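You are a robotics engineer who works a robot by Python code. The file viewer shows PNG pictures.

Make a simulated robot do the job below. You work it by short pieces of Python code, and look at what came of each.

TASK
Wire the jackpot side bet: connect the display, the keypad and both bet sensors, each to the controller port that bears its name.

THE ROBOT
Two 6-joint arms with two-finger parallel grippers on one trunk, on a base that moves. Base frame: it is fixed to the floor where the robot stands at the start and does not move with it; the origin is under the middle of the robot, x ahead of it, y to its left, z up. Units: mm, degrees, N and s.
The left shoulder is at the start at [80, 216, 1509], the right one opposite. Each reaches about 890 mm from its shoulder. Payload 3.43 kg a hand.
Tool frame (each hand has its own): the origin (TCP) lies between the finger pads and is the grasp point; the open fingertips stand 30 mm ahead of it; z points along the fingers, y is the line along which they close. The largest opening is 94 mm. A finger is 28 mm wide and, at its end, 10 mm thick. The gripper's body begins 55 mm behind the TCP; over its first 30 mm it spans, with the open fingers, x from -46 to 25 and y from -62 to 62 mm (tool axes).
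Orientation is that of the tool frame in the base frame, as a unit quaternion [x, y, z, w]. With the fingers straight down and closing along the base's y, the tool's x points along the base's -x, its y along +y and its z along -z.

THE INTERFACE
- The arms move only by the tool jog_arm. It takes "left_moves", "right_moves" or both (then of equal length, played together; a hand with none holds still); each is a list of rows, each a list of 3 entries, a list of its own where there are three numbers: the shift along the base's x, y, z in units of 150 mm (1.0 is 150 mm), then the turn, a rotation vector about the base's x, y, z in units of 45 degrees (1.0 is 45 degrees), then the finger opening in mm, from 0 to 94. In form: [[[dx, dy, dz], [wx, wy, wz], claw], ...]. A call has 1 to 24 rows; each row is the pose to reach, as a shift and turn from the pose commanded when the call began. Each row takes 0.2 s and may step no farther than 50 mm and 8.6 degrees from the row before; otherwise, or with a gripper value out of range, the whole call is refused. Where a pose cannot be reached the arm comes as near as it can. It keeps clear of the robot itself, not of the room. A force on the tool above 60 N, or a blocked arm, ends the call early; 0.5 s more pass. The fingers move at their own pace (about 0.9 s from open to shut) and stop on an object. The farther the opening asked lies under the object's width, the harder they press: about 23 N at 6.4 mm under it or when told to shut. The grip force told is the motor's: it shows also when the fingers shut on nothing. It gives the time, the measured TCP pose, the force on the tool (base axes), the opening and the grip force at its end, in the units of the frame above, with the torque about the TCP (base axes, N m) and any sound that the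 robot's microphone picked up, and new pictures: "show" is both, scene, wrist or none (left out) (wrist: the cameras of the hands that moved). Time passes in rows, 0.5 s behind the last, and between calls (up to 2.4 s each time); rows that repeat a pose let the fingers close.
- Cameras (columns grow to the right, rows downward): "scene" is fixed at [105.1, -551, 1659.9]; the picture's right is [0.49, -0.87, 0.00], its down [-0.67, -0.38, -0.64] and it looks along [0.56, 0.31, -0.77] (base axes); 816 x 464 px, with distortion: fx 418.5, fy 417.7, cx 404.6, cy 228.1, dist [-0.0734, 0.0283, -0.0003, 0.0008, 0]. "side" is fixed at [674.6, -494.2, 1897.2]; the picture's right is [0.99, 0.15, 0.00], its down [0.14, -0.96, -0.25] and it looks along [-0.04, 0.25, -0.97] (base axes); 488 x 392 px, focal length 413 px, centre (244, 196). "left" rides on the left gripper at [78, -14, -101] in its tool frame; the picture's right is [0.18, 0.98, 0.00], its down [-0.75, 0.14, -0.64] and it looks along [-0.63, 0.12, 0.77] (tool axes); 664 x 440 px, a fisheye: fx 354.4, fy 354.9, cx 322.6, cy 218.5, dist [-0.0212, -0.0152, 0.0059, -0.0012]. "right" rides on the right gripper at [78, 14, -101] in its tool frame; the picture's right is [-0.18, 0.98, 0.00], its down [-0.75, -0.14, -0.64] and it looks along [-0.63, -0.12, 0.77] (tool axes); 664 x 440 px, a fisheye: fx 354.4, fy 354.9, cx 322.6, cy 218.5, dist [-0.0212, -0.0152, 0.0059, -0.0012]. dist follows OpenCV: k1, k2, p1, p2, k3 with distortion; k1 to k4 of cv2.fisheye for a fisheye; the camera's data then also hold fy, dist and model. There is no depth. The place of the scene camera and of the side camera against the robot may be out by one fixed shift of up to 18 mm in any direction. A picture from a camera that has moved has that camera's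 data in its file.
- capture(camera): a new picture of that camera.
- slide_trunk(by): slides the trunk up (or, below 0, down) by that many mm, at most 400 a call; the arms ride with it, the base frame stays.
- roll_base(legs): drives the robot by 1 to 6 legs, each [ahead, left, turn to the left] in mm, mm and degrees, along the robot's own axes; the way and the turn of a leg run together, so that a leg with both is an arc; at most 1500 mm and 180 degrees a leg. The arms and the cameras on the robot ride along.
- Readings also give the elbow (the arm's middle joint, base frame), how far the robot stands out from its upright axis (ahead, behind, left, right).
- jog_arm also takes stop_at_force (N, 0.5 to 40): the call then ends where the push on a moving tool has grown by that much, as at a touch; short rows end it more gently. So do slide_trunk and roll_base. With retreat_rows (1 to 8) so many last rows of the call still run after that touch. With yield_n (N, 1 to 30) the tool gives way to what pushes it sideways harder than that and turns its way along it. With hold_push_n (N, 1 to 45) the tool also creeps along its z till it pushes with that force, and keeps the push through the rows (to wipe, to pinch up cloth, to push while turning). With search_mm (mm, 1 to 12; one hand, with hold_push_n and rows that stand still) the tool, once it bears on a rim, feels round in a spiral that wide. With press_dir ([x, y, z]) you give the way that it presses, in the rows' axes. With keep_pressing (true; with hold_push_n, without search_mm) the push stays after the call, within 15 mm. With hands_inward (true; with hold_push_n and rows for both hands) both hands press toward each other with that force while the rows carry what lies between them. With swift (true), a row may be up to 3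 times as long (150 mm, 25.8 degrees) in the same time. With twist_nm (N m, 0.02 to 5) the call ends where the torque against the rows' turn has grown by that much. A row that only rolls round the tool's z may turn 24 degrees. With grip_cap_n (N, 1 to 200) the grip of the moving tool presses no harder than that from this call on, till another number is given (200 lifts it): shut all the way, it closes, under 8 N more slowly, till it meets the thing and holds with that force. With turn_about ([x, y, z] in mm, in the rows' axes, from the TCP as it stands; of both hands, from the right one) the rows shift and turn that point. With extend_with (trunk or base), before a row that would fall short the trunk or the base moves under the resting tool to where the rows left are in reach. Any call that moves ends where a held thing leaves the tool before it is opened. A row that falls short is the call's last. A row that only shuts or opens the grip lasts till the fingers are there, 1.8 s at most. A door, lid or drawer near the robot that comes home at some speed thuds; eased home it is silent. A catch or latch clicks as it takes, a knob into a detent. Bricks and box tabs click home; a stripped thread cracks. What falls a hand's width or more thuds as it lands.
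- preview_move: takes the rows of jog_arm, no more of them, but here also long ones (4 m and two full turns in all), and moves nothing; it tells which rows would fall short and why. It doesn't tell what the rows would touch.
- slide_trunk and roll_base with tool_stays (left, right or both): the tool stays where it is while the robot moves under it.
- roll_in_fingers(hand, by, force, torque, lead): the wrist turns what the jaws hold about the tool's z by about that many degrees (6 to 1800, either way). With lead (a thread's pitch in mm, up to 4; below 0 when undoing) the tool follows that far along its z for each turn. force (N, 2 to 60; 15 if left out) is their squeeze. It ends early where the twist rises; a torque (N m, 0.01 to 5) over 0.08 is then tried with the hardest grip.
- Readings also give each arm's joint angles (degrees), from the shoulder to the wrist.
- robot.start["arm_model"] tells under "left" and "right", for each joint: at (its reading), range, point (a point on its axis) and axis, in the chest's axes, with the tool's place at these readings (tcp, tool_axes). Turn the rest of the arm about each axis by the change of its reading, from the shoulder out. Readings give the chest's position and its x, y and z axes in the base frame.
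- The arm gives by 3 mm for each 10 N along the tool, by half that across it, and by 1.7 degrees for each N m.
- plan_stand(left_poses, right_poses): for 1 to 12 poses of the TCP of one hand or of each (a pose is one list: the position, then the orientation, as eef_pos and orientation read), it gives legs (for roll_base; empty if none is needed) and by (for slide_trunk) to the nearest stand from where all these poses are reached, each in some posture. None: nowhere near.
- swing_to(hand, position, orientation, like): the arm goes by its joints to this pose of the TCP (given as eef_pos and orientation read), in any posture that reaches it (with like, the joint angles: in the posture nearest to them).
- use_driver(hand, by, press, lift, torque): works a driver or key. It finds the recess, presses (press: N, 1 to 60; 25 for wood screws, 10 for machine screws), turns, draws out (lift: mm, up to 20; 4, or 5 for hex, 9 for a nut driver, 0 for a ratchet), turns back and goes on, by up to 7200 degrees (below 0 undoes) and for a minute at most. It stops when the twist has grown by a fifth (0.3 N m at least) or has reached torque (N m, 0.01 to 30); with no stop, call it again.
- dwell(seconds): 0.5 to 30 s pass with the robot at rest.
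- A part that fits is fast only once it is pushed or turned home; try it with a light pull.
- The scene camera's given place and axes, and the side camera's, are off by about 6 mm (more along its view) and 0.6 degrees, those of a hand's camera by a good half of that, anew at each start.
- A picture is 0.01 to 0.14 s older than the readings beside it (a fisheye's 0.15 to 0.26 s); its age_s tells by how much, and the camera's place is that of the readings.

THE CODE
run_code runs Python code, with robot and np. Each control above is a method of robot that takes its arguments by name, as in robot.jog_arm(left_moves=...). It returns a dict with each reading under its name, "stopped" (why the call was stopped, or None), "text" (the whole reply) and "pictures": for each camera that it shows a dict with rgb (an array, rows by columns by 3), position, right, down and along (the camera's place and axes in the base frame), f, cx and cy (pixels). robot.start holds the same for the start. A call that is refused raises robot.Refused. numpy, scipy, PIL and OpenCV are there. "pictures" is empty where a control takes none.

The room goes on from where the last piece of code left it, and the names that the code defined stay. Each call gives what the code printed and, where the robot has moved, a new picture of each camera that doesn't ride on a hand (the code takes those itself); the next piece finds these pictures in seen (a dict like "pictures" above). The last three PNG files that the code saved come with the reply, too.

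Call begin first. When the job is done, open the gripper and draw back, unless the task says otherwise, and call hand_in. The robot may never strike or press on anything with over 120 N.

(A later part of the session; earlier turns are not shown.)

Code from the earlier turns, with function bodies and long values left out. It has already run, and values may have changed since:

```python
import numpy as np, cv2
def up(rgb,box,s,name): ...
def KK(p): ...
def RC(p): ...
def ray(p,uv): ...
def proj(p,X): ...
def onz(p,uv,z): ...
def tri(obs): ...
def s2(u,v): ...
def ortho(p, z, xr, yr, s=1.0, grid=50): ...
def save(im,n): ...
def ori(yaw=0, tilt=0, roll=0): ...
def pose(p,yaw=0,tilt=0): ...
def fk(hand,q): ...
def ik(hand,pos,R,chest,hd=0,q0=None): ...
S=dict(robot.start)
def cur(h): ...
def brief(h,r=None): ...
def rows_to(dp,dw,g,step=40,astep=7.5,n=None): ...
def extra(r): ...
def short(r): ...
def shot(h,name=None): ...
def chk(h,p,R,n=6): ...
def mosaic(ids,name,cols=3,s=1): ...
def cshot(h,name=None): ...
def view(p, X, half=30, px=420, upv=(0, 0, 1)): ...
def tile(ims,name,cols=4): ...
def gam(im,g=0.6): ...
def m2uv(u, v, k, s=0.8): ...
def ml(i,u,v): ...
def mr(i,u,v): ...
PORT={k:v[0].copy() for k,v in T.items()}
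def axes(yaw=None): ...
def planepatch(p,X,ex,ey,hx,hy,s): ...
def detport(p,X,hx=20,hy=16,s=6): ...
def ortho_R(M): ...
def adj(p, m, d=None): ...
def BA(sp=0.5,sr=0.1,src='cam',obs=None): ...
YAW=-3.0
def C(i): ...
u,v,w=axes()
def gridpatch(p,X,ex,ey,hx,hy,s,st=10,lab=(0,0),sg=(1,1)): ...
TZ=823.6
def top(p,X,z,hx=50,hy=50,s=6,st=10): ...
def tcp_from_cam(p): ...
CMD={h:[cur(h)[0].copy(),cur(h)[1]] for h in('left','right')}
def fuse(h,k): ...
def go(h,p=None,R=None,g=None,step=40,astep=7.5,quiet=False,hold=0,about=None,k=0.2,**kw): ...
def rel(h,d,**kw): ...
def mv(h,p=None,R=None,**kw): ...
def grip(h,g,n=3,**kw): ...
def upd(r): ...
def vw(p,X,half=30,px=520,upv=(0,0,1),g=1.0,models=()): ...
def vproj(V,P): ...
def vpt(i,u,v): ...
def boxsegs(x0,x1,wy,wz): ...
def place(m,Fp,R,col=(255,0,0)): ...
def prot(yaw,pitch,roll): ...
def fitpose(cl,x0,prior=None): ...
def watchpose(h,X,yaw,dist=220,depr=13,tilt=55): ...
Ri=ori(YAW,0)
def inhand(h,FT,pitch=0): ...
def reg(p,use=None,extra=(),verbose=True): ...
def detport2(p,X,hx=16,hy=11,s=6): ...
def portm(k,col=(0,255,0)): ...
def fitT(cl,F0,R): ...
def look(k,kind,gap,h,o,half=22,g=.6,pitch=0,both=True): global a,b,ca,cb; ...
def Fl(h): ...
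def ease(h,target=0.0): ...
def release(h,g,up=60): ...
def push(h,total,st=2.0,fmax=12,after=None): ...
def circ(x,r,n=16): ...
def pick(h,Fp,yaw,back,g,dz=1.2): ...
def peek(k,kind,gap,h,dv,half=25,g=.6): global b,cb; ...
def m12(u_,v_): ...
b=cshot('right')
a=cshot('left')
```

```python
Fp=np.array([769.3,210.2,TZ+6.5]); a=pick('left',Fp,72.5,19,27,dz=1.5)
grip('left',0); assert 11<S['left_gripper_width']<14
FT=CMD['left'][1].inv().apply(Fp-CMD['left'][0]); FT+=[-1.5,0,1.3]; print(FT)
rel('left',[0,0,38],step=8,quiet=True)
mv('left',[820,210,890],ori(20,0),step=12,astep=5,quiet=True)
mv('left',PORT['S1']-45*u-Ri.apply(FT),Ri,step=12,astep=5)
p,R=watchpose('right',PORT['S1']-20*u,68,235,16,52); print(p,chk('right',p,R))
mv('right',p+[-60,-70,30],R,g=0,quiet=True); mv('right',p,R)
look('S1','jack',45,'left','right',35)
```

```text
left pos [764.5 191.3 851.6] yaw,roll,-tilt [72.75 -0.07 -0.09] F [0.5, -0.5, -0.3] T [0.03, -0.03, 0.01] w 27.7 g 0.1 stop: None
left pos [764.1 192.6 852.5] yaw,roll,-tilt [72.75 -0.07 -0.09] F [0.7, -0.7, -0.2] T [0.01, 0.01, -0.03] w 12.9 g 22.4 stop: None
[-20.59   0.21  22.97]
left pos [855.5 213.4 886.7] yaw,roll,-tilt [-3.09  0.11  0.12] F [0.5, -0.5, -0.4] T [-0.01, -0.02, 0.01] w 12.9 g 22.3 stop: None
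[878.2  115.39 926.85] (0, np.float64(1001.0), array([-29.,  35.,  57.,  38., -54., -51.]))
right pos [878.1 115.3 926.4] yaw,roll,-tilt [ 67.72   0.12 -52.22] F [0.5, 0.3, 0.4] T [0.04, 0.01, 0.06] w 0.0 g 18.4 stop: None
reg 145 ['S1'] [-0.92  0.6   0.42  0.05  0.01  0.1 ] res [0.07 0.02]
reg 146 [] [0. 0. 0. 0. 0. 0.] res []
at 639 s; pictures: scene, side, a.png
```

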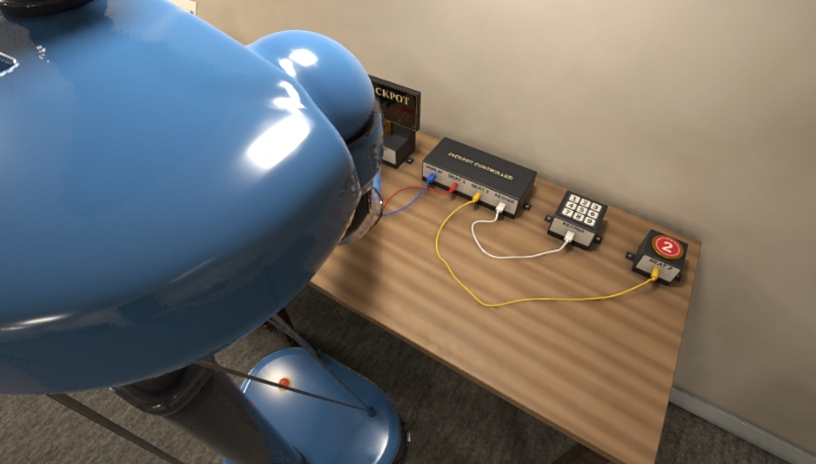

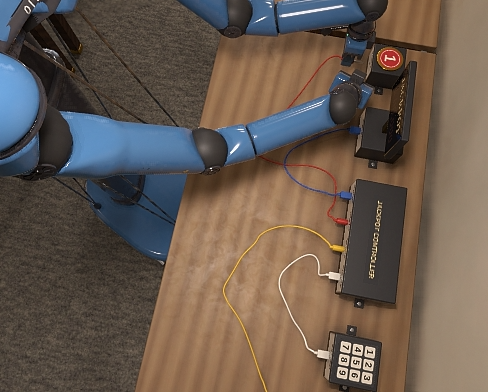

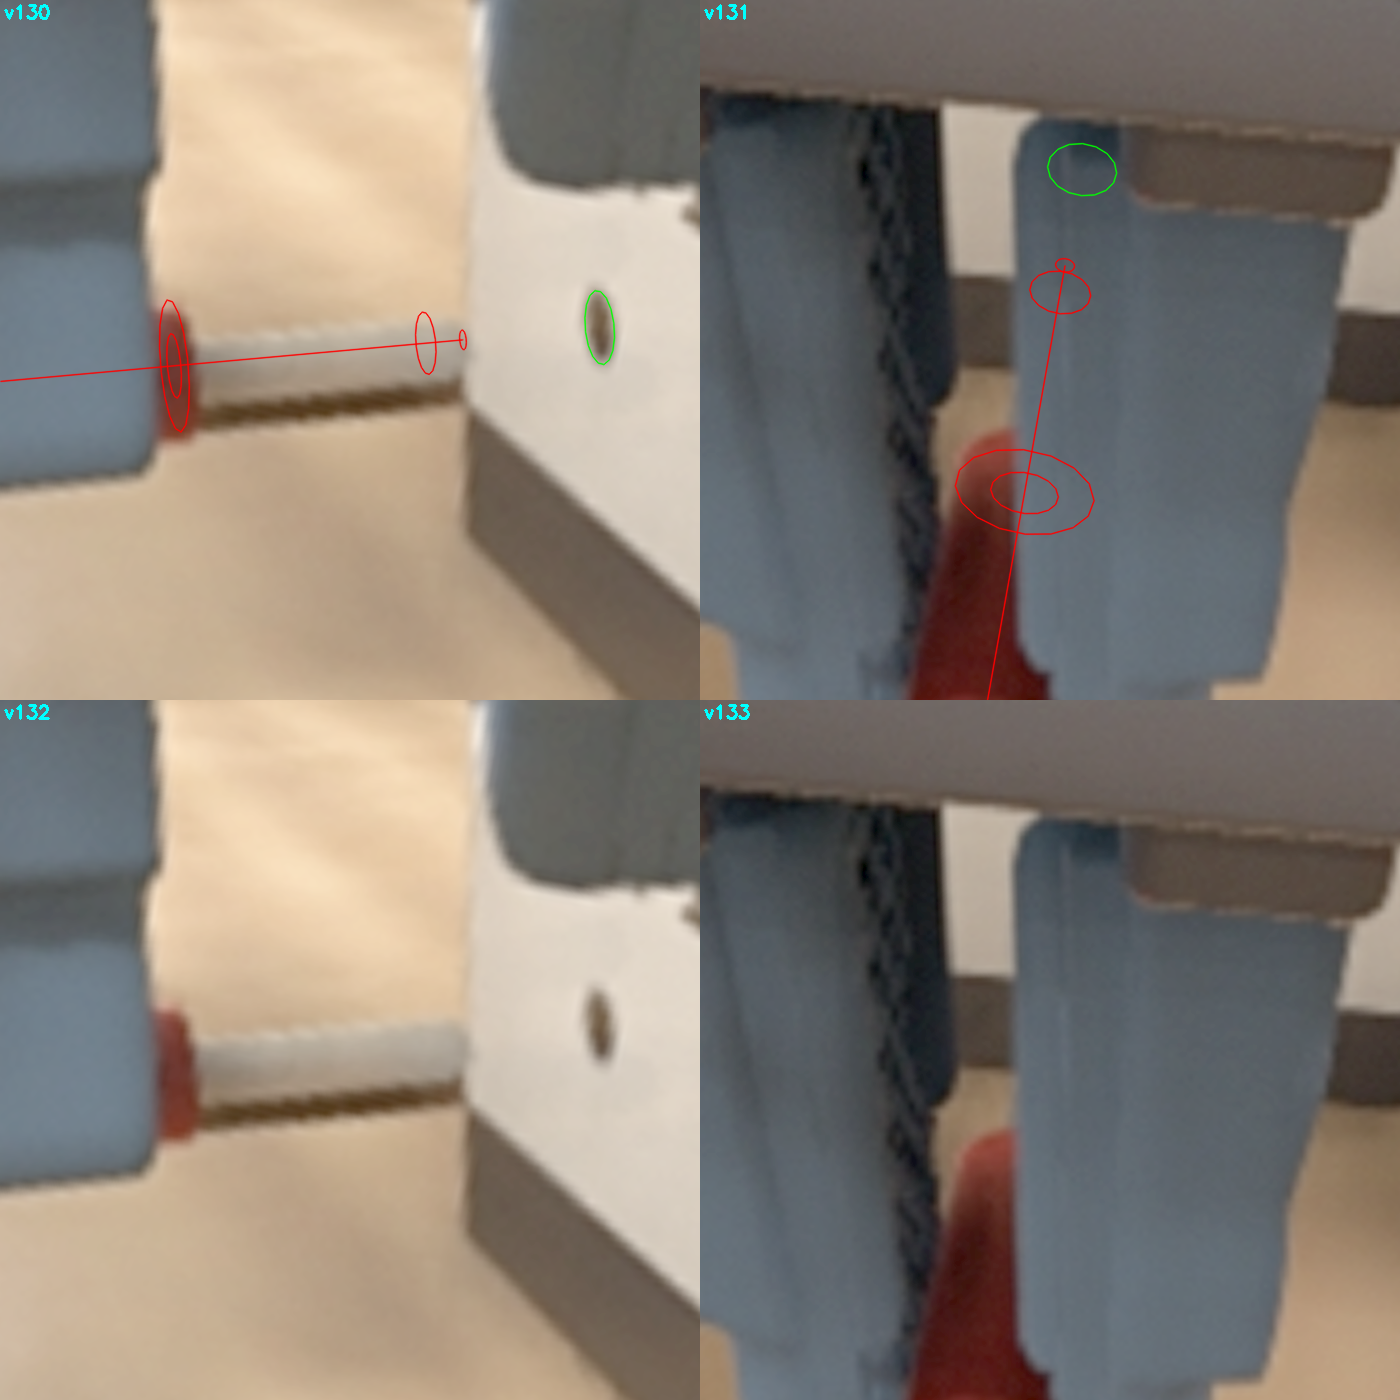

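```python
rel('left',7*u-12*v+0.8*w,step=3)
peek('S1','jack',37,'left',-12)
```

```text
left pos [861.9 201.3 887.4] yaw,roll,-tilt [-2.98  0.22  0.23] F [1.2, -0.9, -0.4] T [0.01, 0.01, -0.03] w 12.9 g 22.8 stop: None
reg 147 [] [0. 0. 0. 0. 0. 0.] res []
at 641 s; pictures: scene, side, a.png
```

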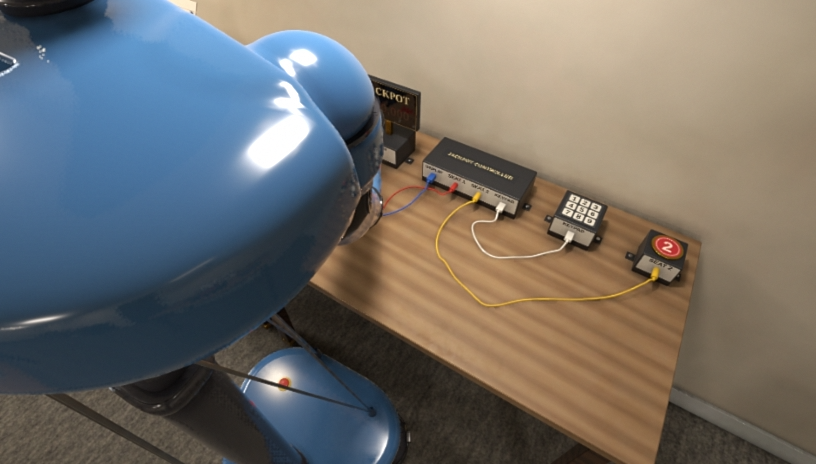

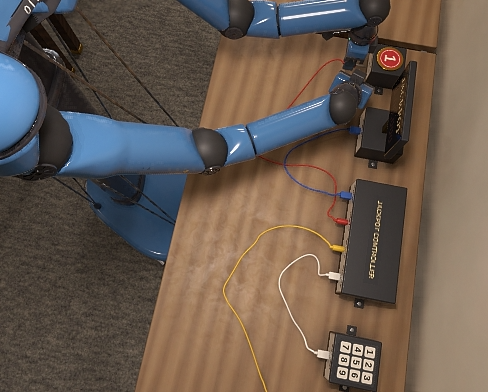

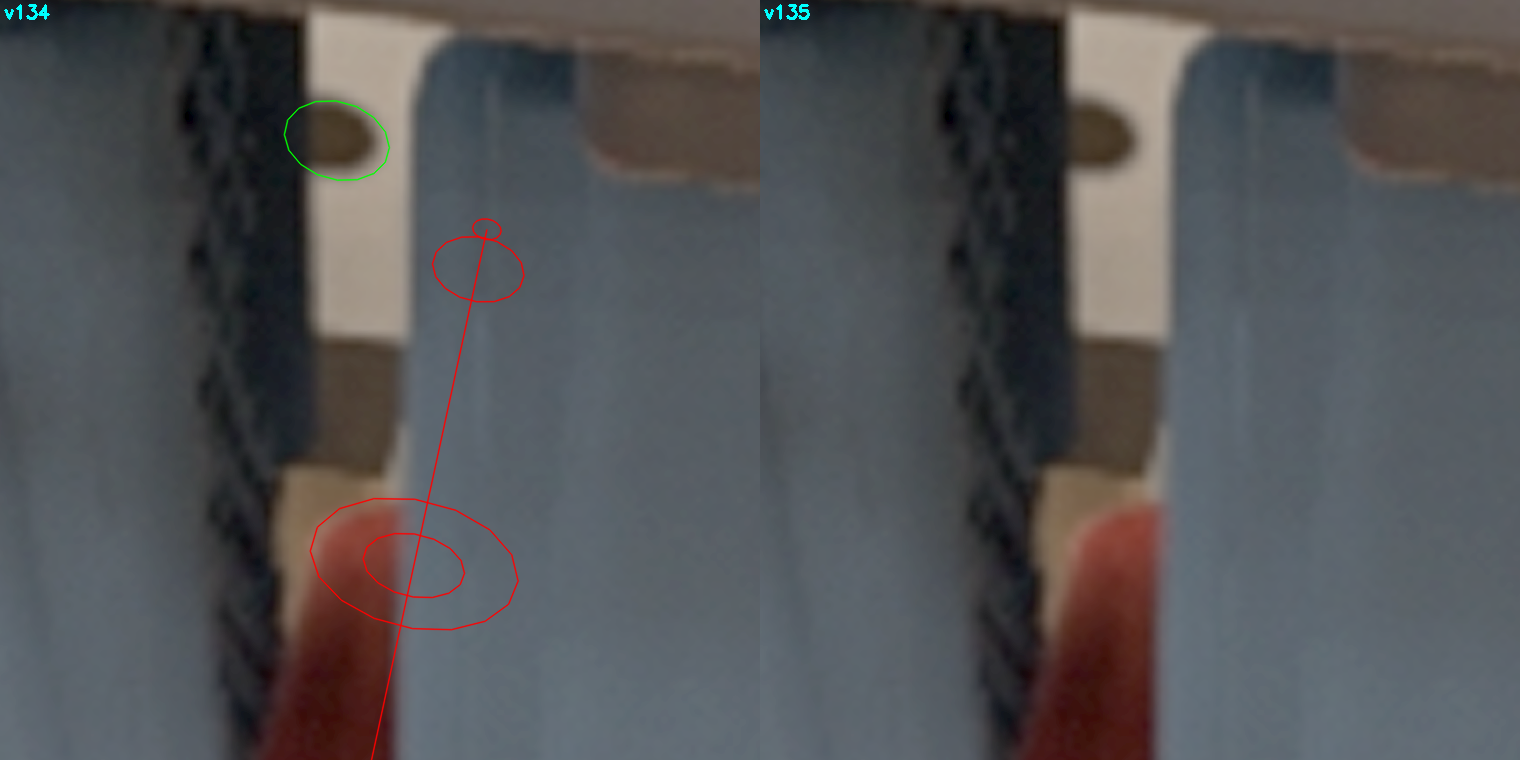

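```python
rel('left',13*v,step=3,quiet=True); rel('left',3*u,step=3)
look('S1','jack',34,'left','right',25,both=False)
print(push('left',12,2,7))
if np.linalg.norm(Fl('left'))<6: print(push('left',36,2.5,20,after=14))
a=cshot('right'); b=cshot('left'); m=[place('jack',PORT['S1'],prot(YAW,0,0))]
tile([vw(C(a),PORT['S1']-12*u,30,600,g=.8,models=m),vw(C(b),PORT['S1']-12*u,30,600,g=.8,models=m)],'b.png',2)
```

```text
left pos [866.  214.  887.8] yaw,roll,-tilt [-2.98  0.11  0.12] F [0.6, -0.4, 0.4] T [-0.02, -0.01, 0.02] w 12.9 g 23.6 stop: None
reg 148 ['S1'] [-0.94  0.61  0.4   0.05  0.01  0.1 ] res [0.07 0.02]
reg 149 [] [0. 0. 0. 0. 0. 0.] res []
cmd 2.0 meas 2.8 F [-0.33  0.48  0.2 ] T [-0.01, -0.03, 0.0] w 12.9
cmd 4.0 meas 3.6 F [-0.6   0.07  0.3 ] T [-0.02, -0.02, 0.02] w 12.9
cmd 6.0 meas 6.8 F [-0.09 -0.2   0.3 ] T [0.0, -0.01, -0.02] w 12.9
cmd 8.0 meas 7.4 F [-0.47  1.38 -0.1 ] T [0.0, 0.03, 0.05] w 12.9
cmd 10.0 meas 10.1 F [ 0.36  0.72 -0.8 ] T [-0.01, 0.07, 0.08] w 12.9
cmd 12.0 meas 11.8 F [-0.35  0.98 -1.5 ] T [0.01, 0.08, 0.07] w 12.9
False
cmd 2.5 meas 1.9 F [-1.05  0.95 -0.2 ] T [0.01, 0.05, 0.1] w 12.9
cmd 5.0 meas 5.2 F [-3.66  1.01 -0.1 ] T [0.02, 0.13, 0.08] w 12.9
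cmd 7.5 meas 7.8 F [-2.2   1.79 -2.  ] T [0.08, 0.15, 0.08] w 12.9
cmd 10.0 meas 8.7 F [-2.3   1.88 -1.3 ] T [0.03, 0.07, 0.09] w 12.9
cmd 12.5 meas 10.7 F [-4.15  0.88 -1.7 ] T [0.04, 0.13, 0.12] w 12.9
cmd 15.0 meas 12.3 F [-6.62  2.16 -1.  ] T [0.04, 0.15, 0.08] w 12.9
cmd 17.5 meas 13.7 F [-11.66   0.89   0.9 ] T [0.06, 0.25, 0.06] w 12.9
cmd 20.0 meas 16.1 F [-8.61  1.85 -0.1 ] T [0.01, 0.21, 0.09] w 12.9
cmd 22.5 meas 20.0 F [-10.05   0.67  -1.5 ] T [0.04, 0.27, 0.03] w 12.9
cmd 25.0 meas 22.7 F [-8.68  1.25 -0.1 ] T [0.03, 0.2, 0.02] w 12.9
  >> heard: snap
cmd 27.5 meas 23.2 F [-9.56  0.8  -0.1 ] T [0.05, 0.24, 0.04] w 12.9
cmd 30.0 meas 23.2 F [-13.47   1.     0.4 ] T [0.05, 0.23, 0.01] w 12.9
cmd 32.5 meas 23.4 F [-18.68   1.12   2.9 ] T [0.04, 0.31, -0.02] w 12.9
True
at 665 s; pictures: scene, side, a.png, b.png
```

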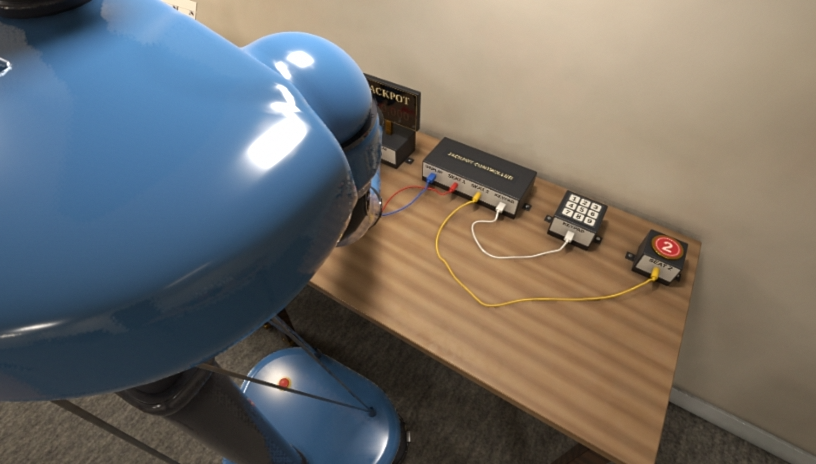

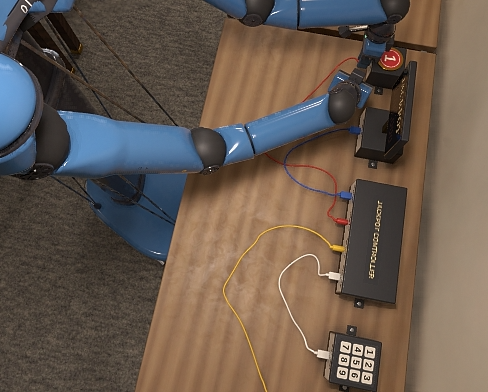

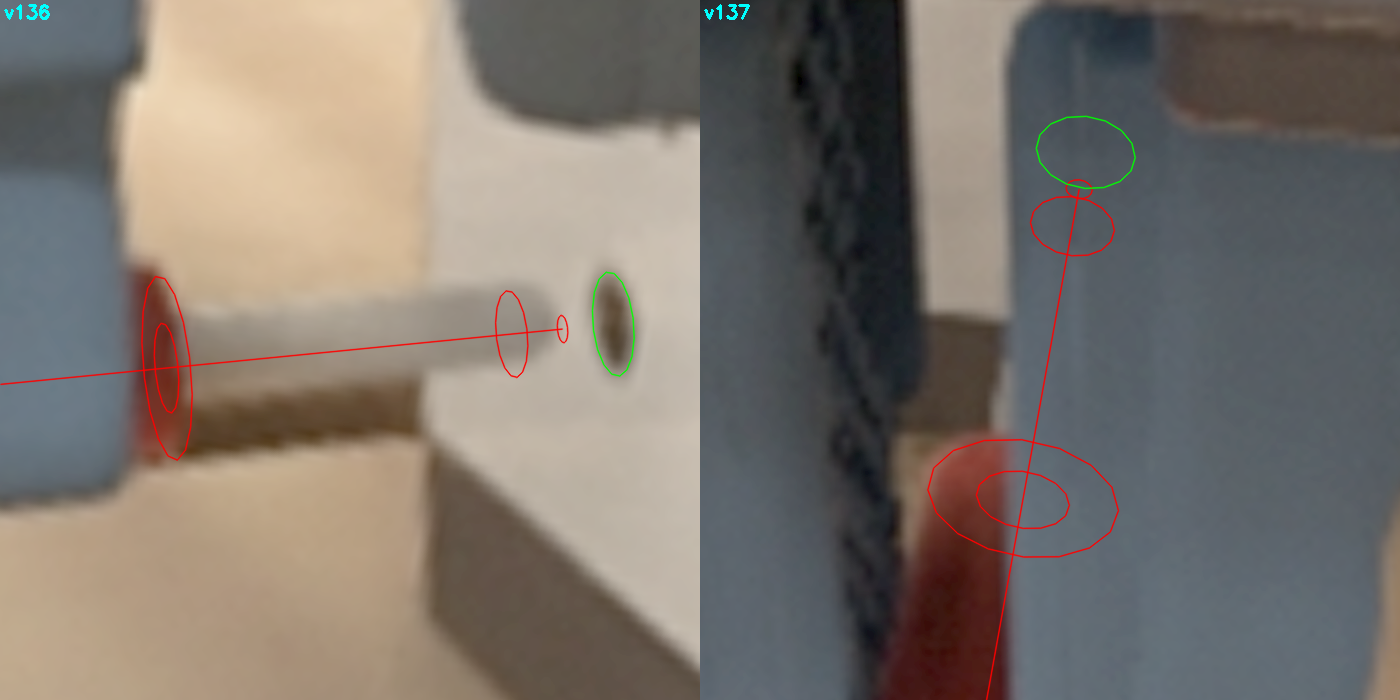

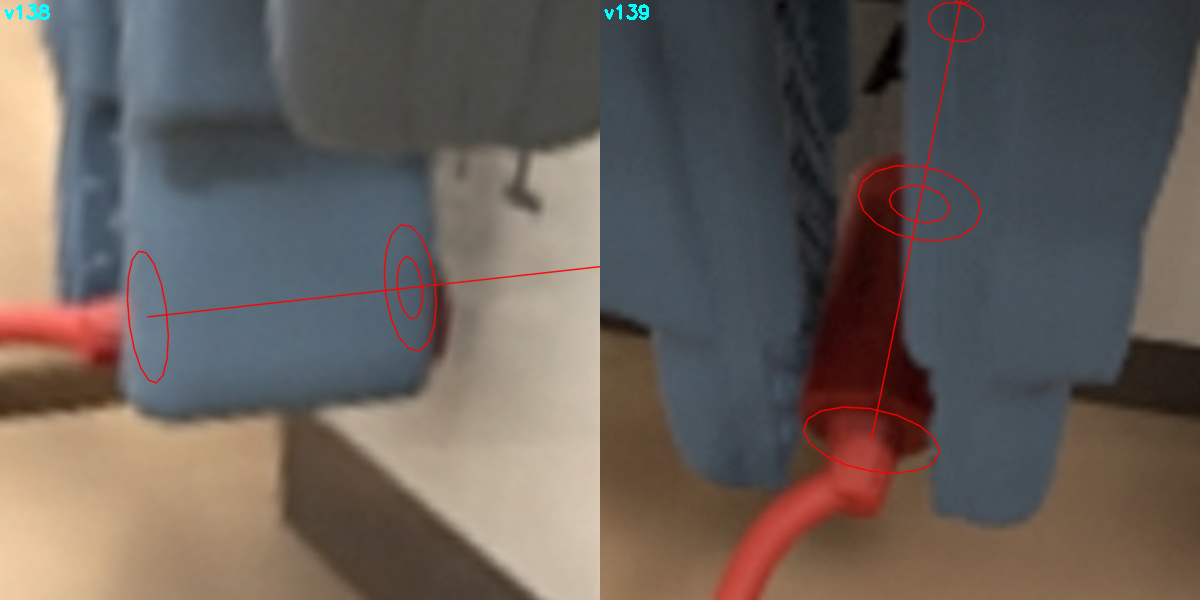

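```python
release('left',28,55)
a=cshot('right'); b=cshot('left')
ims=[vw(C(a),PORT['S1']-12*u,30,400,g=.8),vw(C(b),PORT['S1']-12*u,30,400,g=.8)]
mv('right',[800,-20,950],ori(50,40),quiet=True)
mv('left',[770,200,975],ori(0,30),g=94,quiet=True)
mv('right',[790,-290,955],ori(0,25),g=94,quiet=True)
c=cshot('right'); d_=cshot('left')
tile(ims,'b.png',2); mosaic([d_['id'],c['id']],'a.png',2,1.2)
```

```text
eased [ 1.95  1.   -0.7 ] [900.3 212.8 887.3]
eased [-0.08 -0.3  -0.3 ] [900.3 212.8 887.3]
left pos [901.9 213.4 941.5] yaw,roll,-tilt [-2.98  0.    0.  ] F [0.9, 0.6, -0.2] T [0.01, -0.01, -0.01] w 27.8 g 0.0 stop: None
at 681 s; pictures: scene, side, b.png, a.png
```

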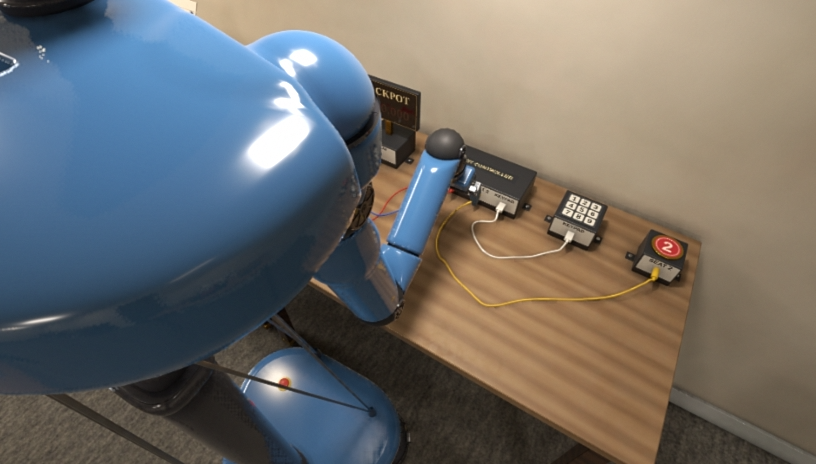

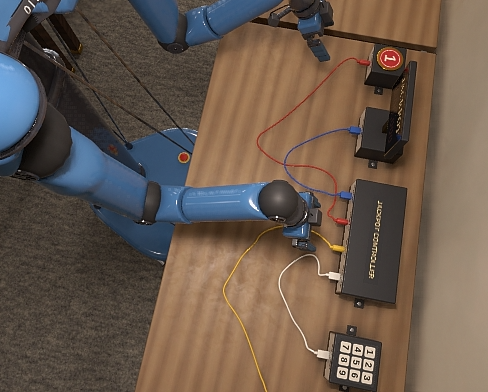

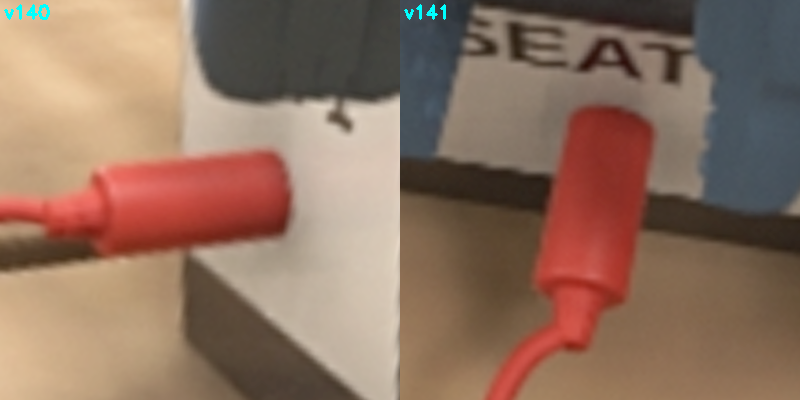

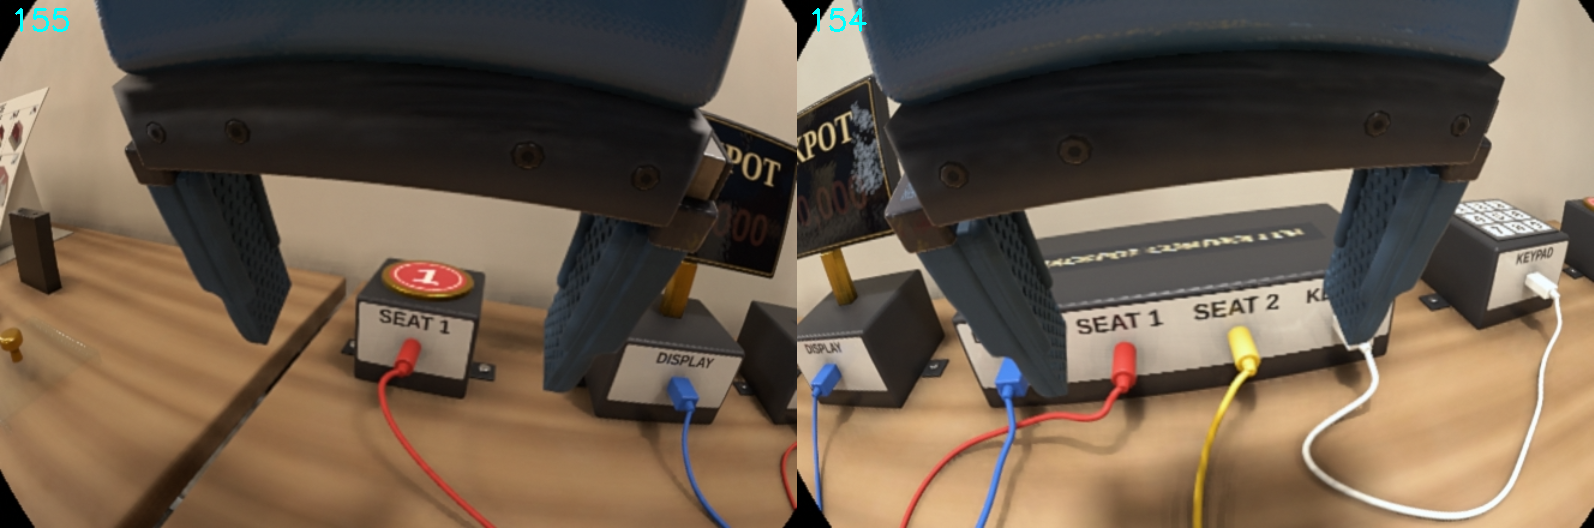

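```python
mv('right',[835,-420,950],ori(70,35),quiet=True)
c=cshot('right')
kinds=dict(cD='blue',c1='jack',c2='jack',cK='white')
tile([vw(C(c),PORT[k]-12*u,28,400,g=.8) for k in kinds]+[vw(C(c),PORT[k]-12*u,28,400,g=.8,models=[place(kinds[k],PORT[k],prot(YAW,0,0),(0,255,0))]) for k in kinds],'a.png',4)
mv('right',[740,-340,970],ori(0,25),quiet=True)
r=upd(robot.slide_trunk(by=140))
r=upd(robot.roll_base(legs=[[-280,60,0]])); print(r['stopped']); brief('left'); brief('right')
upd(robot.dwell(seconds=3))
sc=robot.capture(camera='scene')['pictures']['scene']
up(sc['rgb'],(270,60,710,400),3.2,'b.png')
```

```text
None
left pos [ 488.1  262.1 1116.8] yaw,roll,-tilt [  0.22  -0.06 -29.91] F [-1.3, -0.5, -0.1] T [0.03, 0.0, -0.04] w 93.9 g 0.0 stop: None
right pos [ 458.9 -280.2 1111.1] yaw,roll,-tilt [  0.16   0.2  -25.18] F [0.4, -0.3, -0.5] T [0.03, -0.03, -0.01] w 93.6 g 0.1 stop: None
at 694 s; pictures: scene, side, a.png, b.png
```

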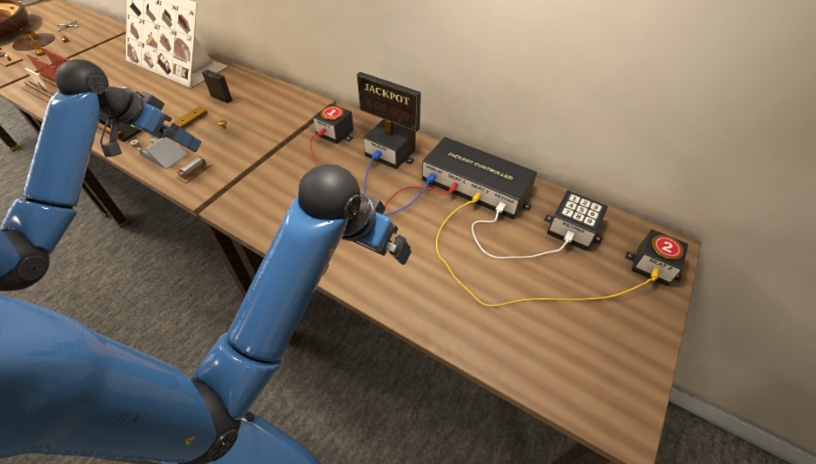

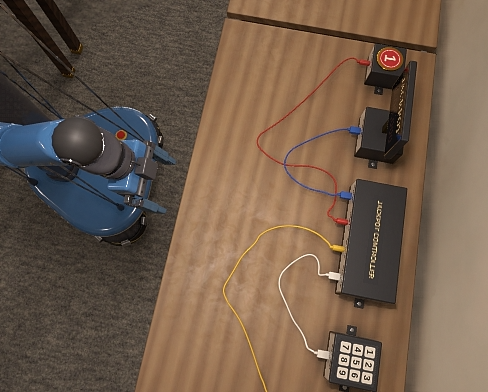

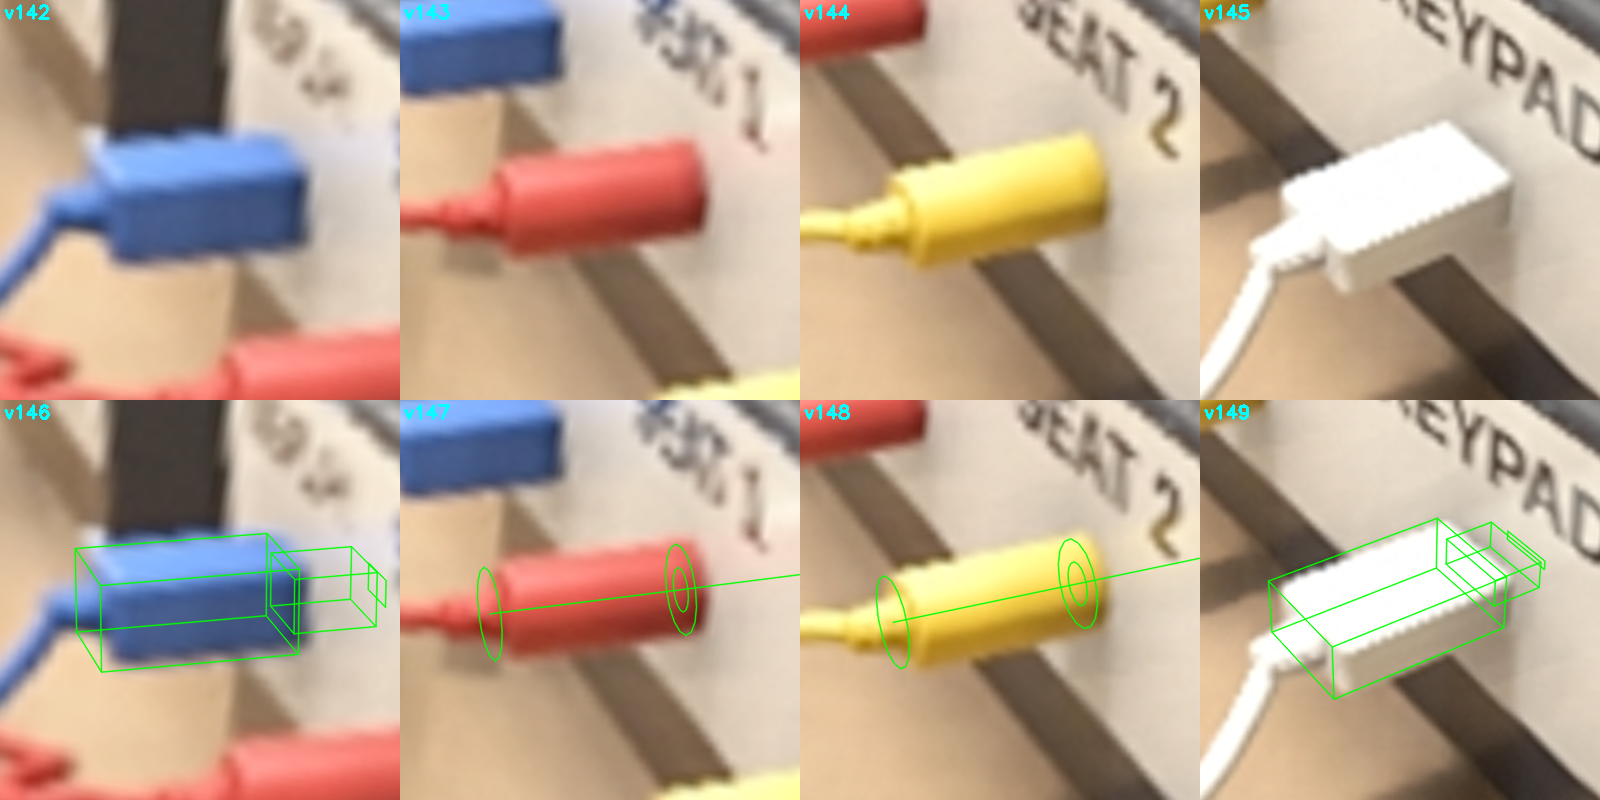

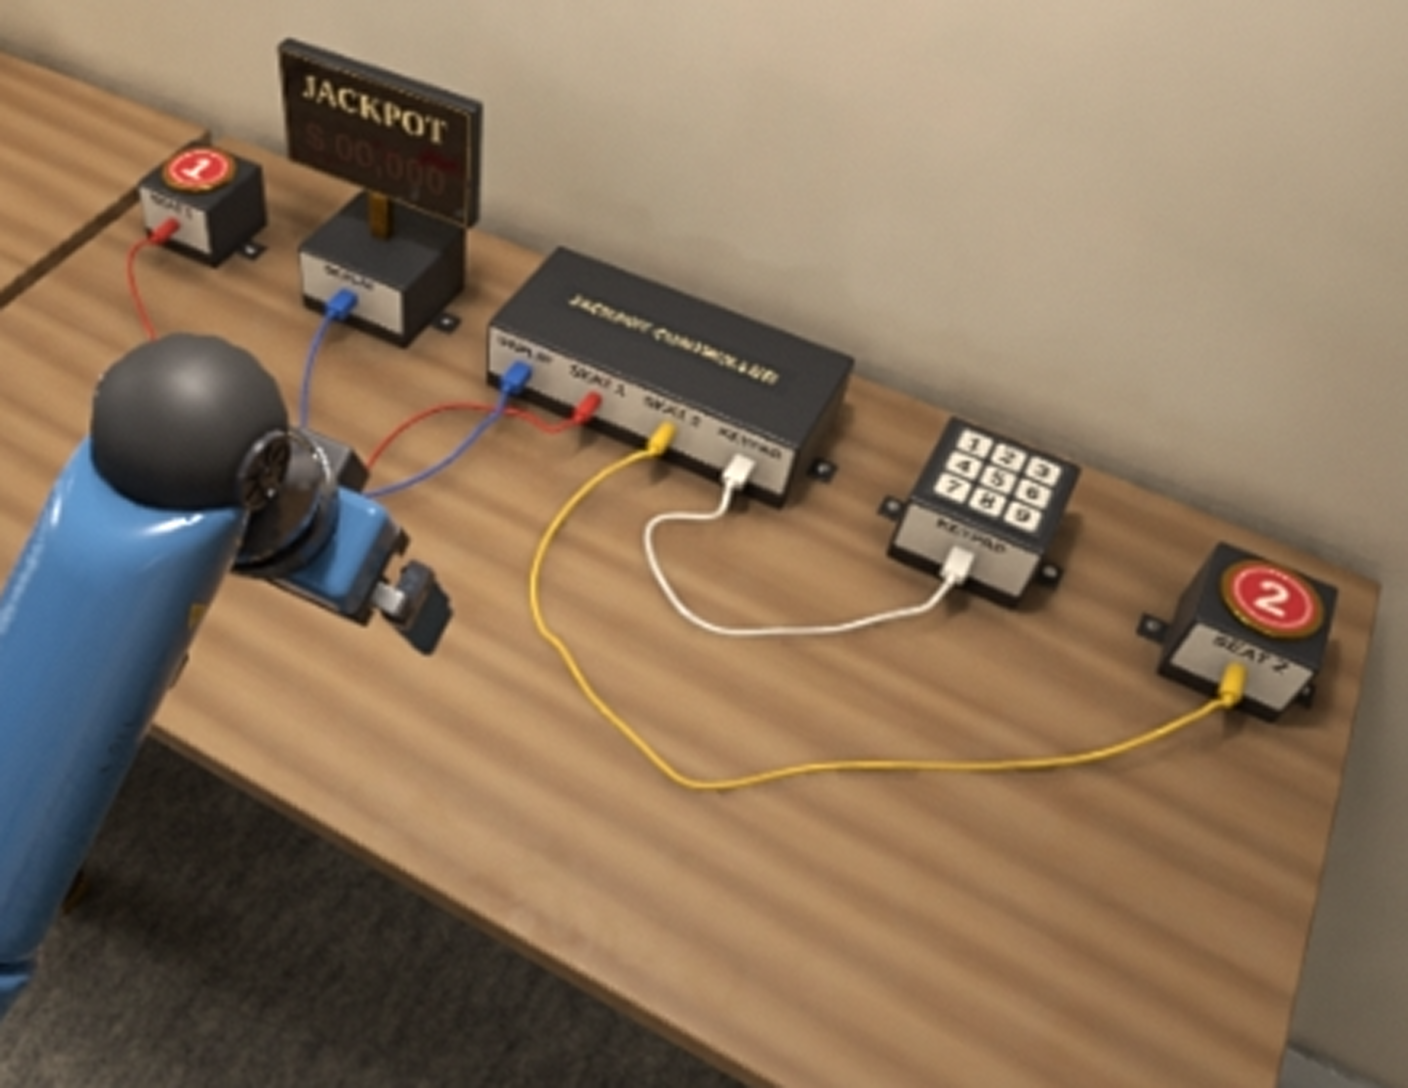

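Request:
hand_in()

```text
Handed in.
```

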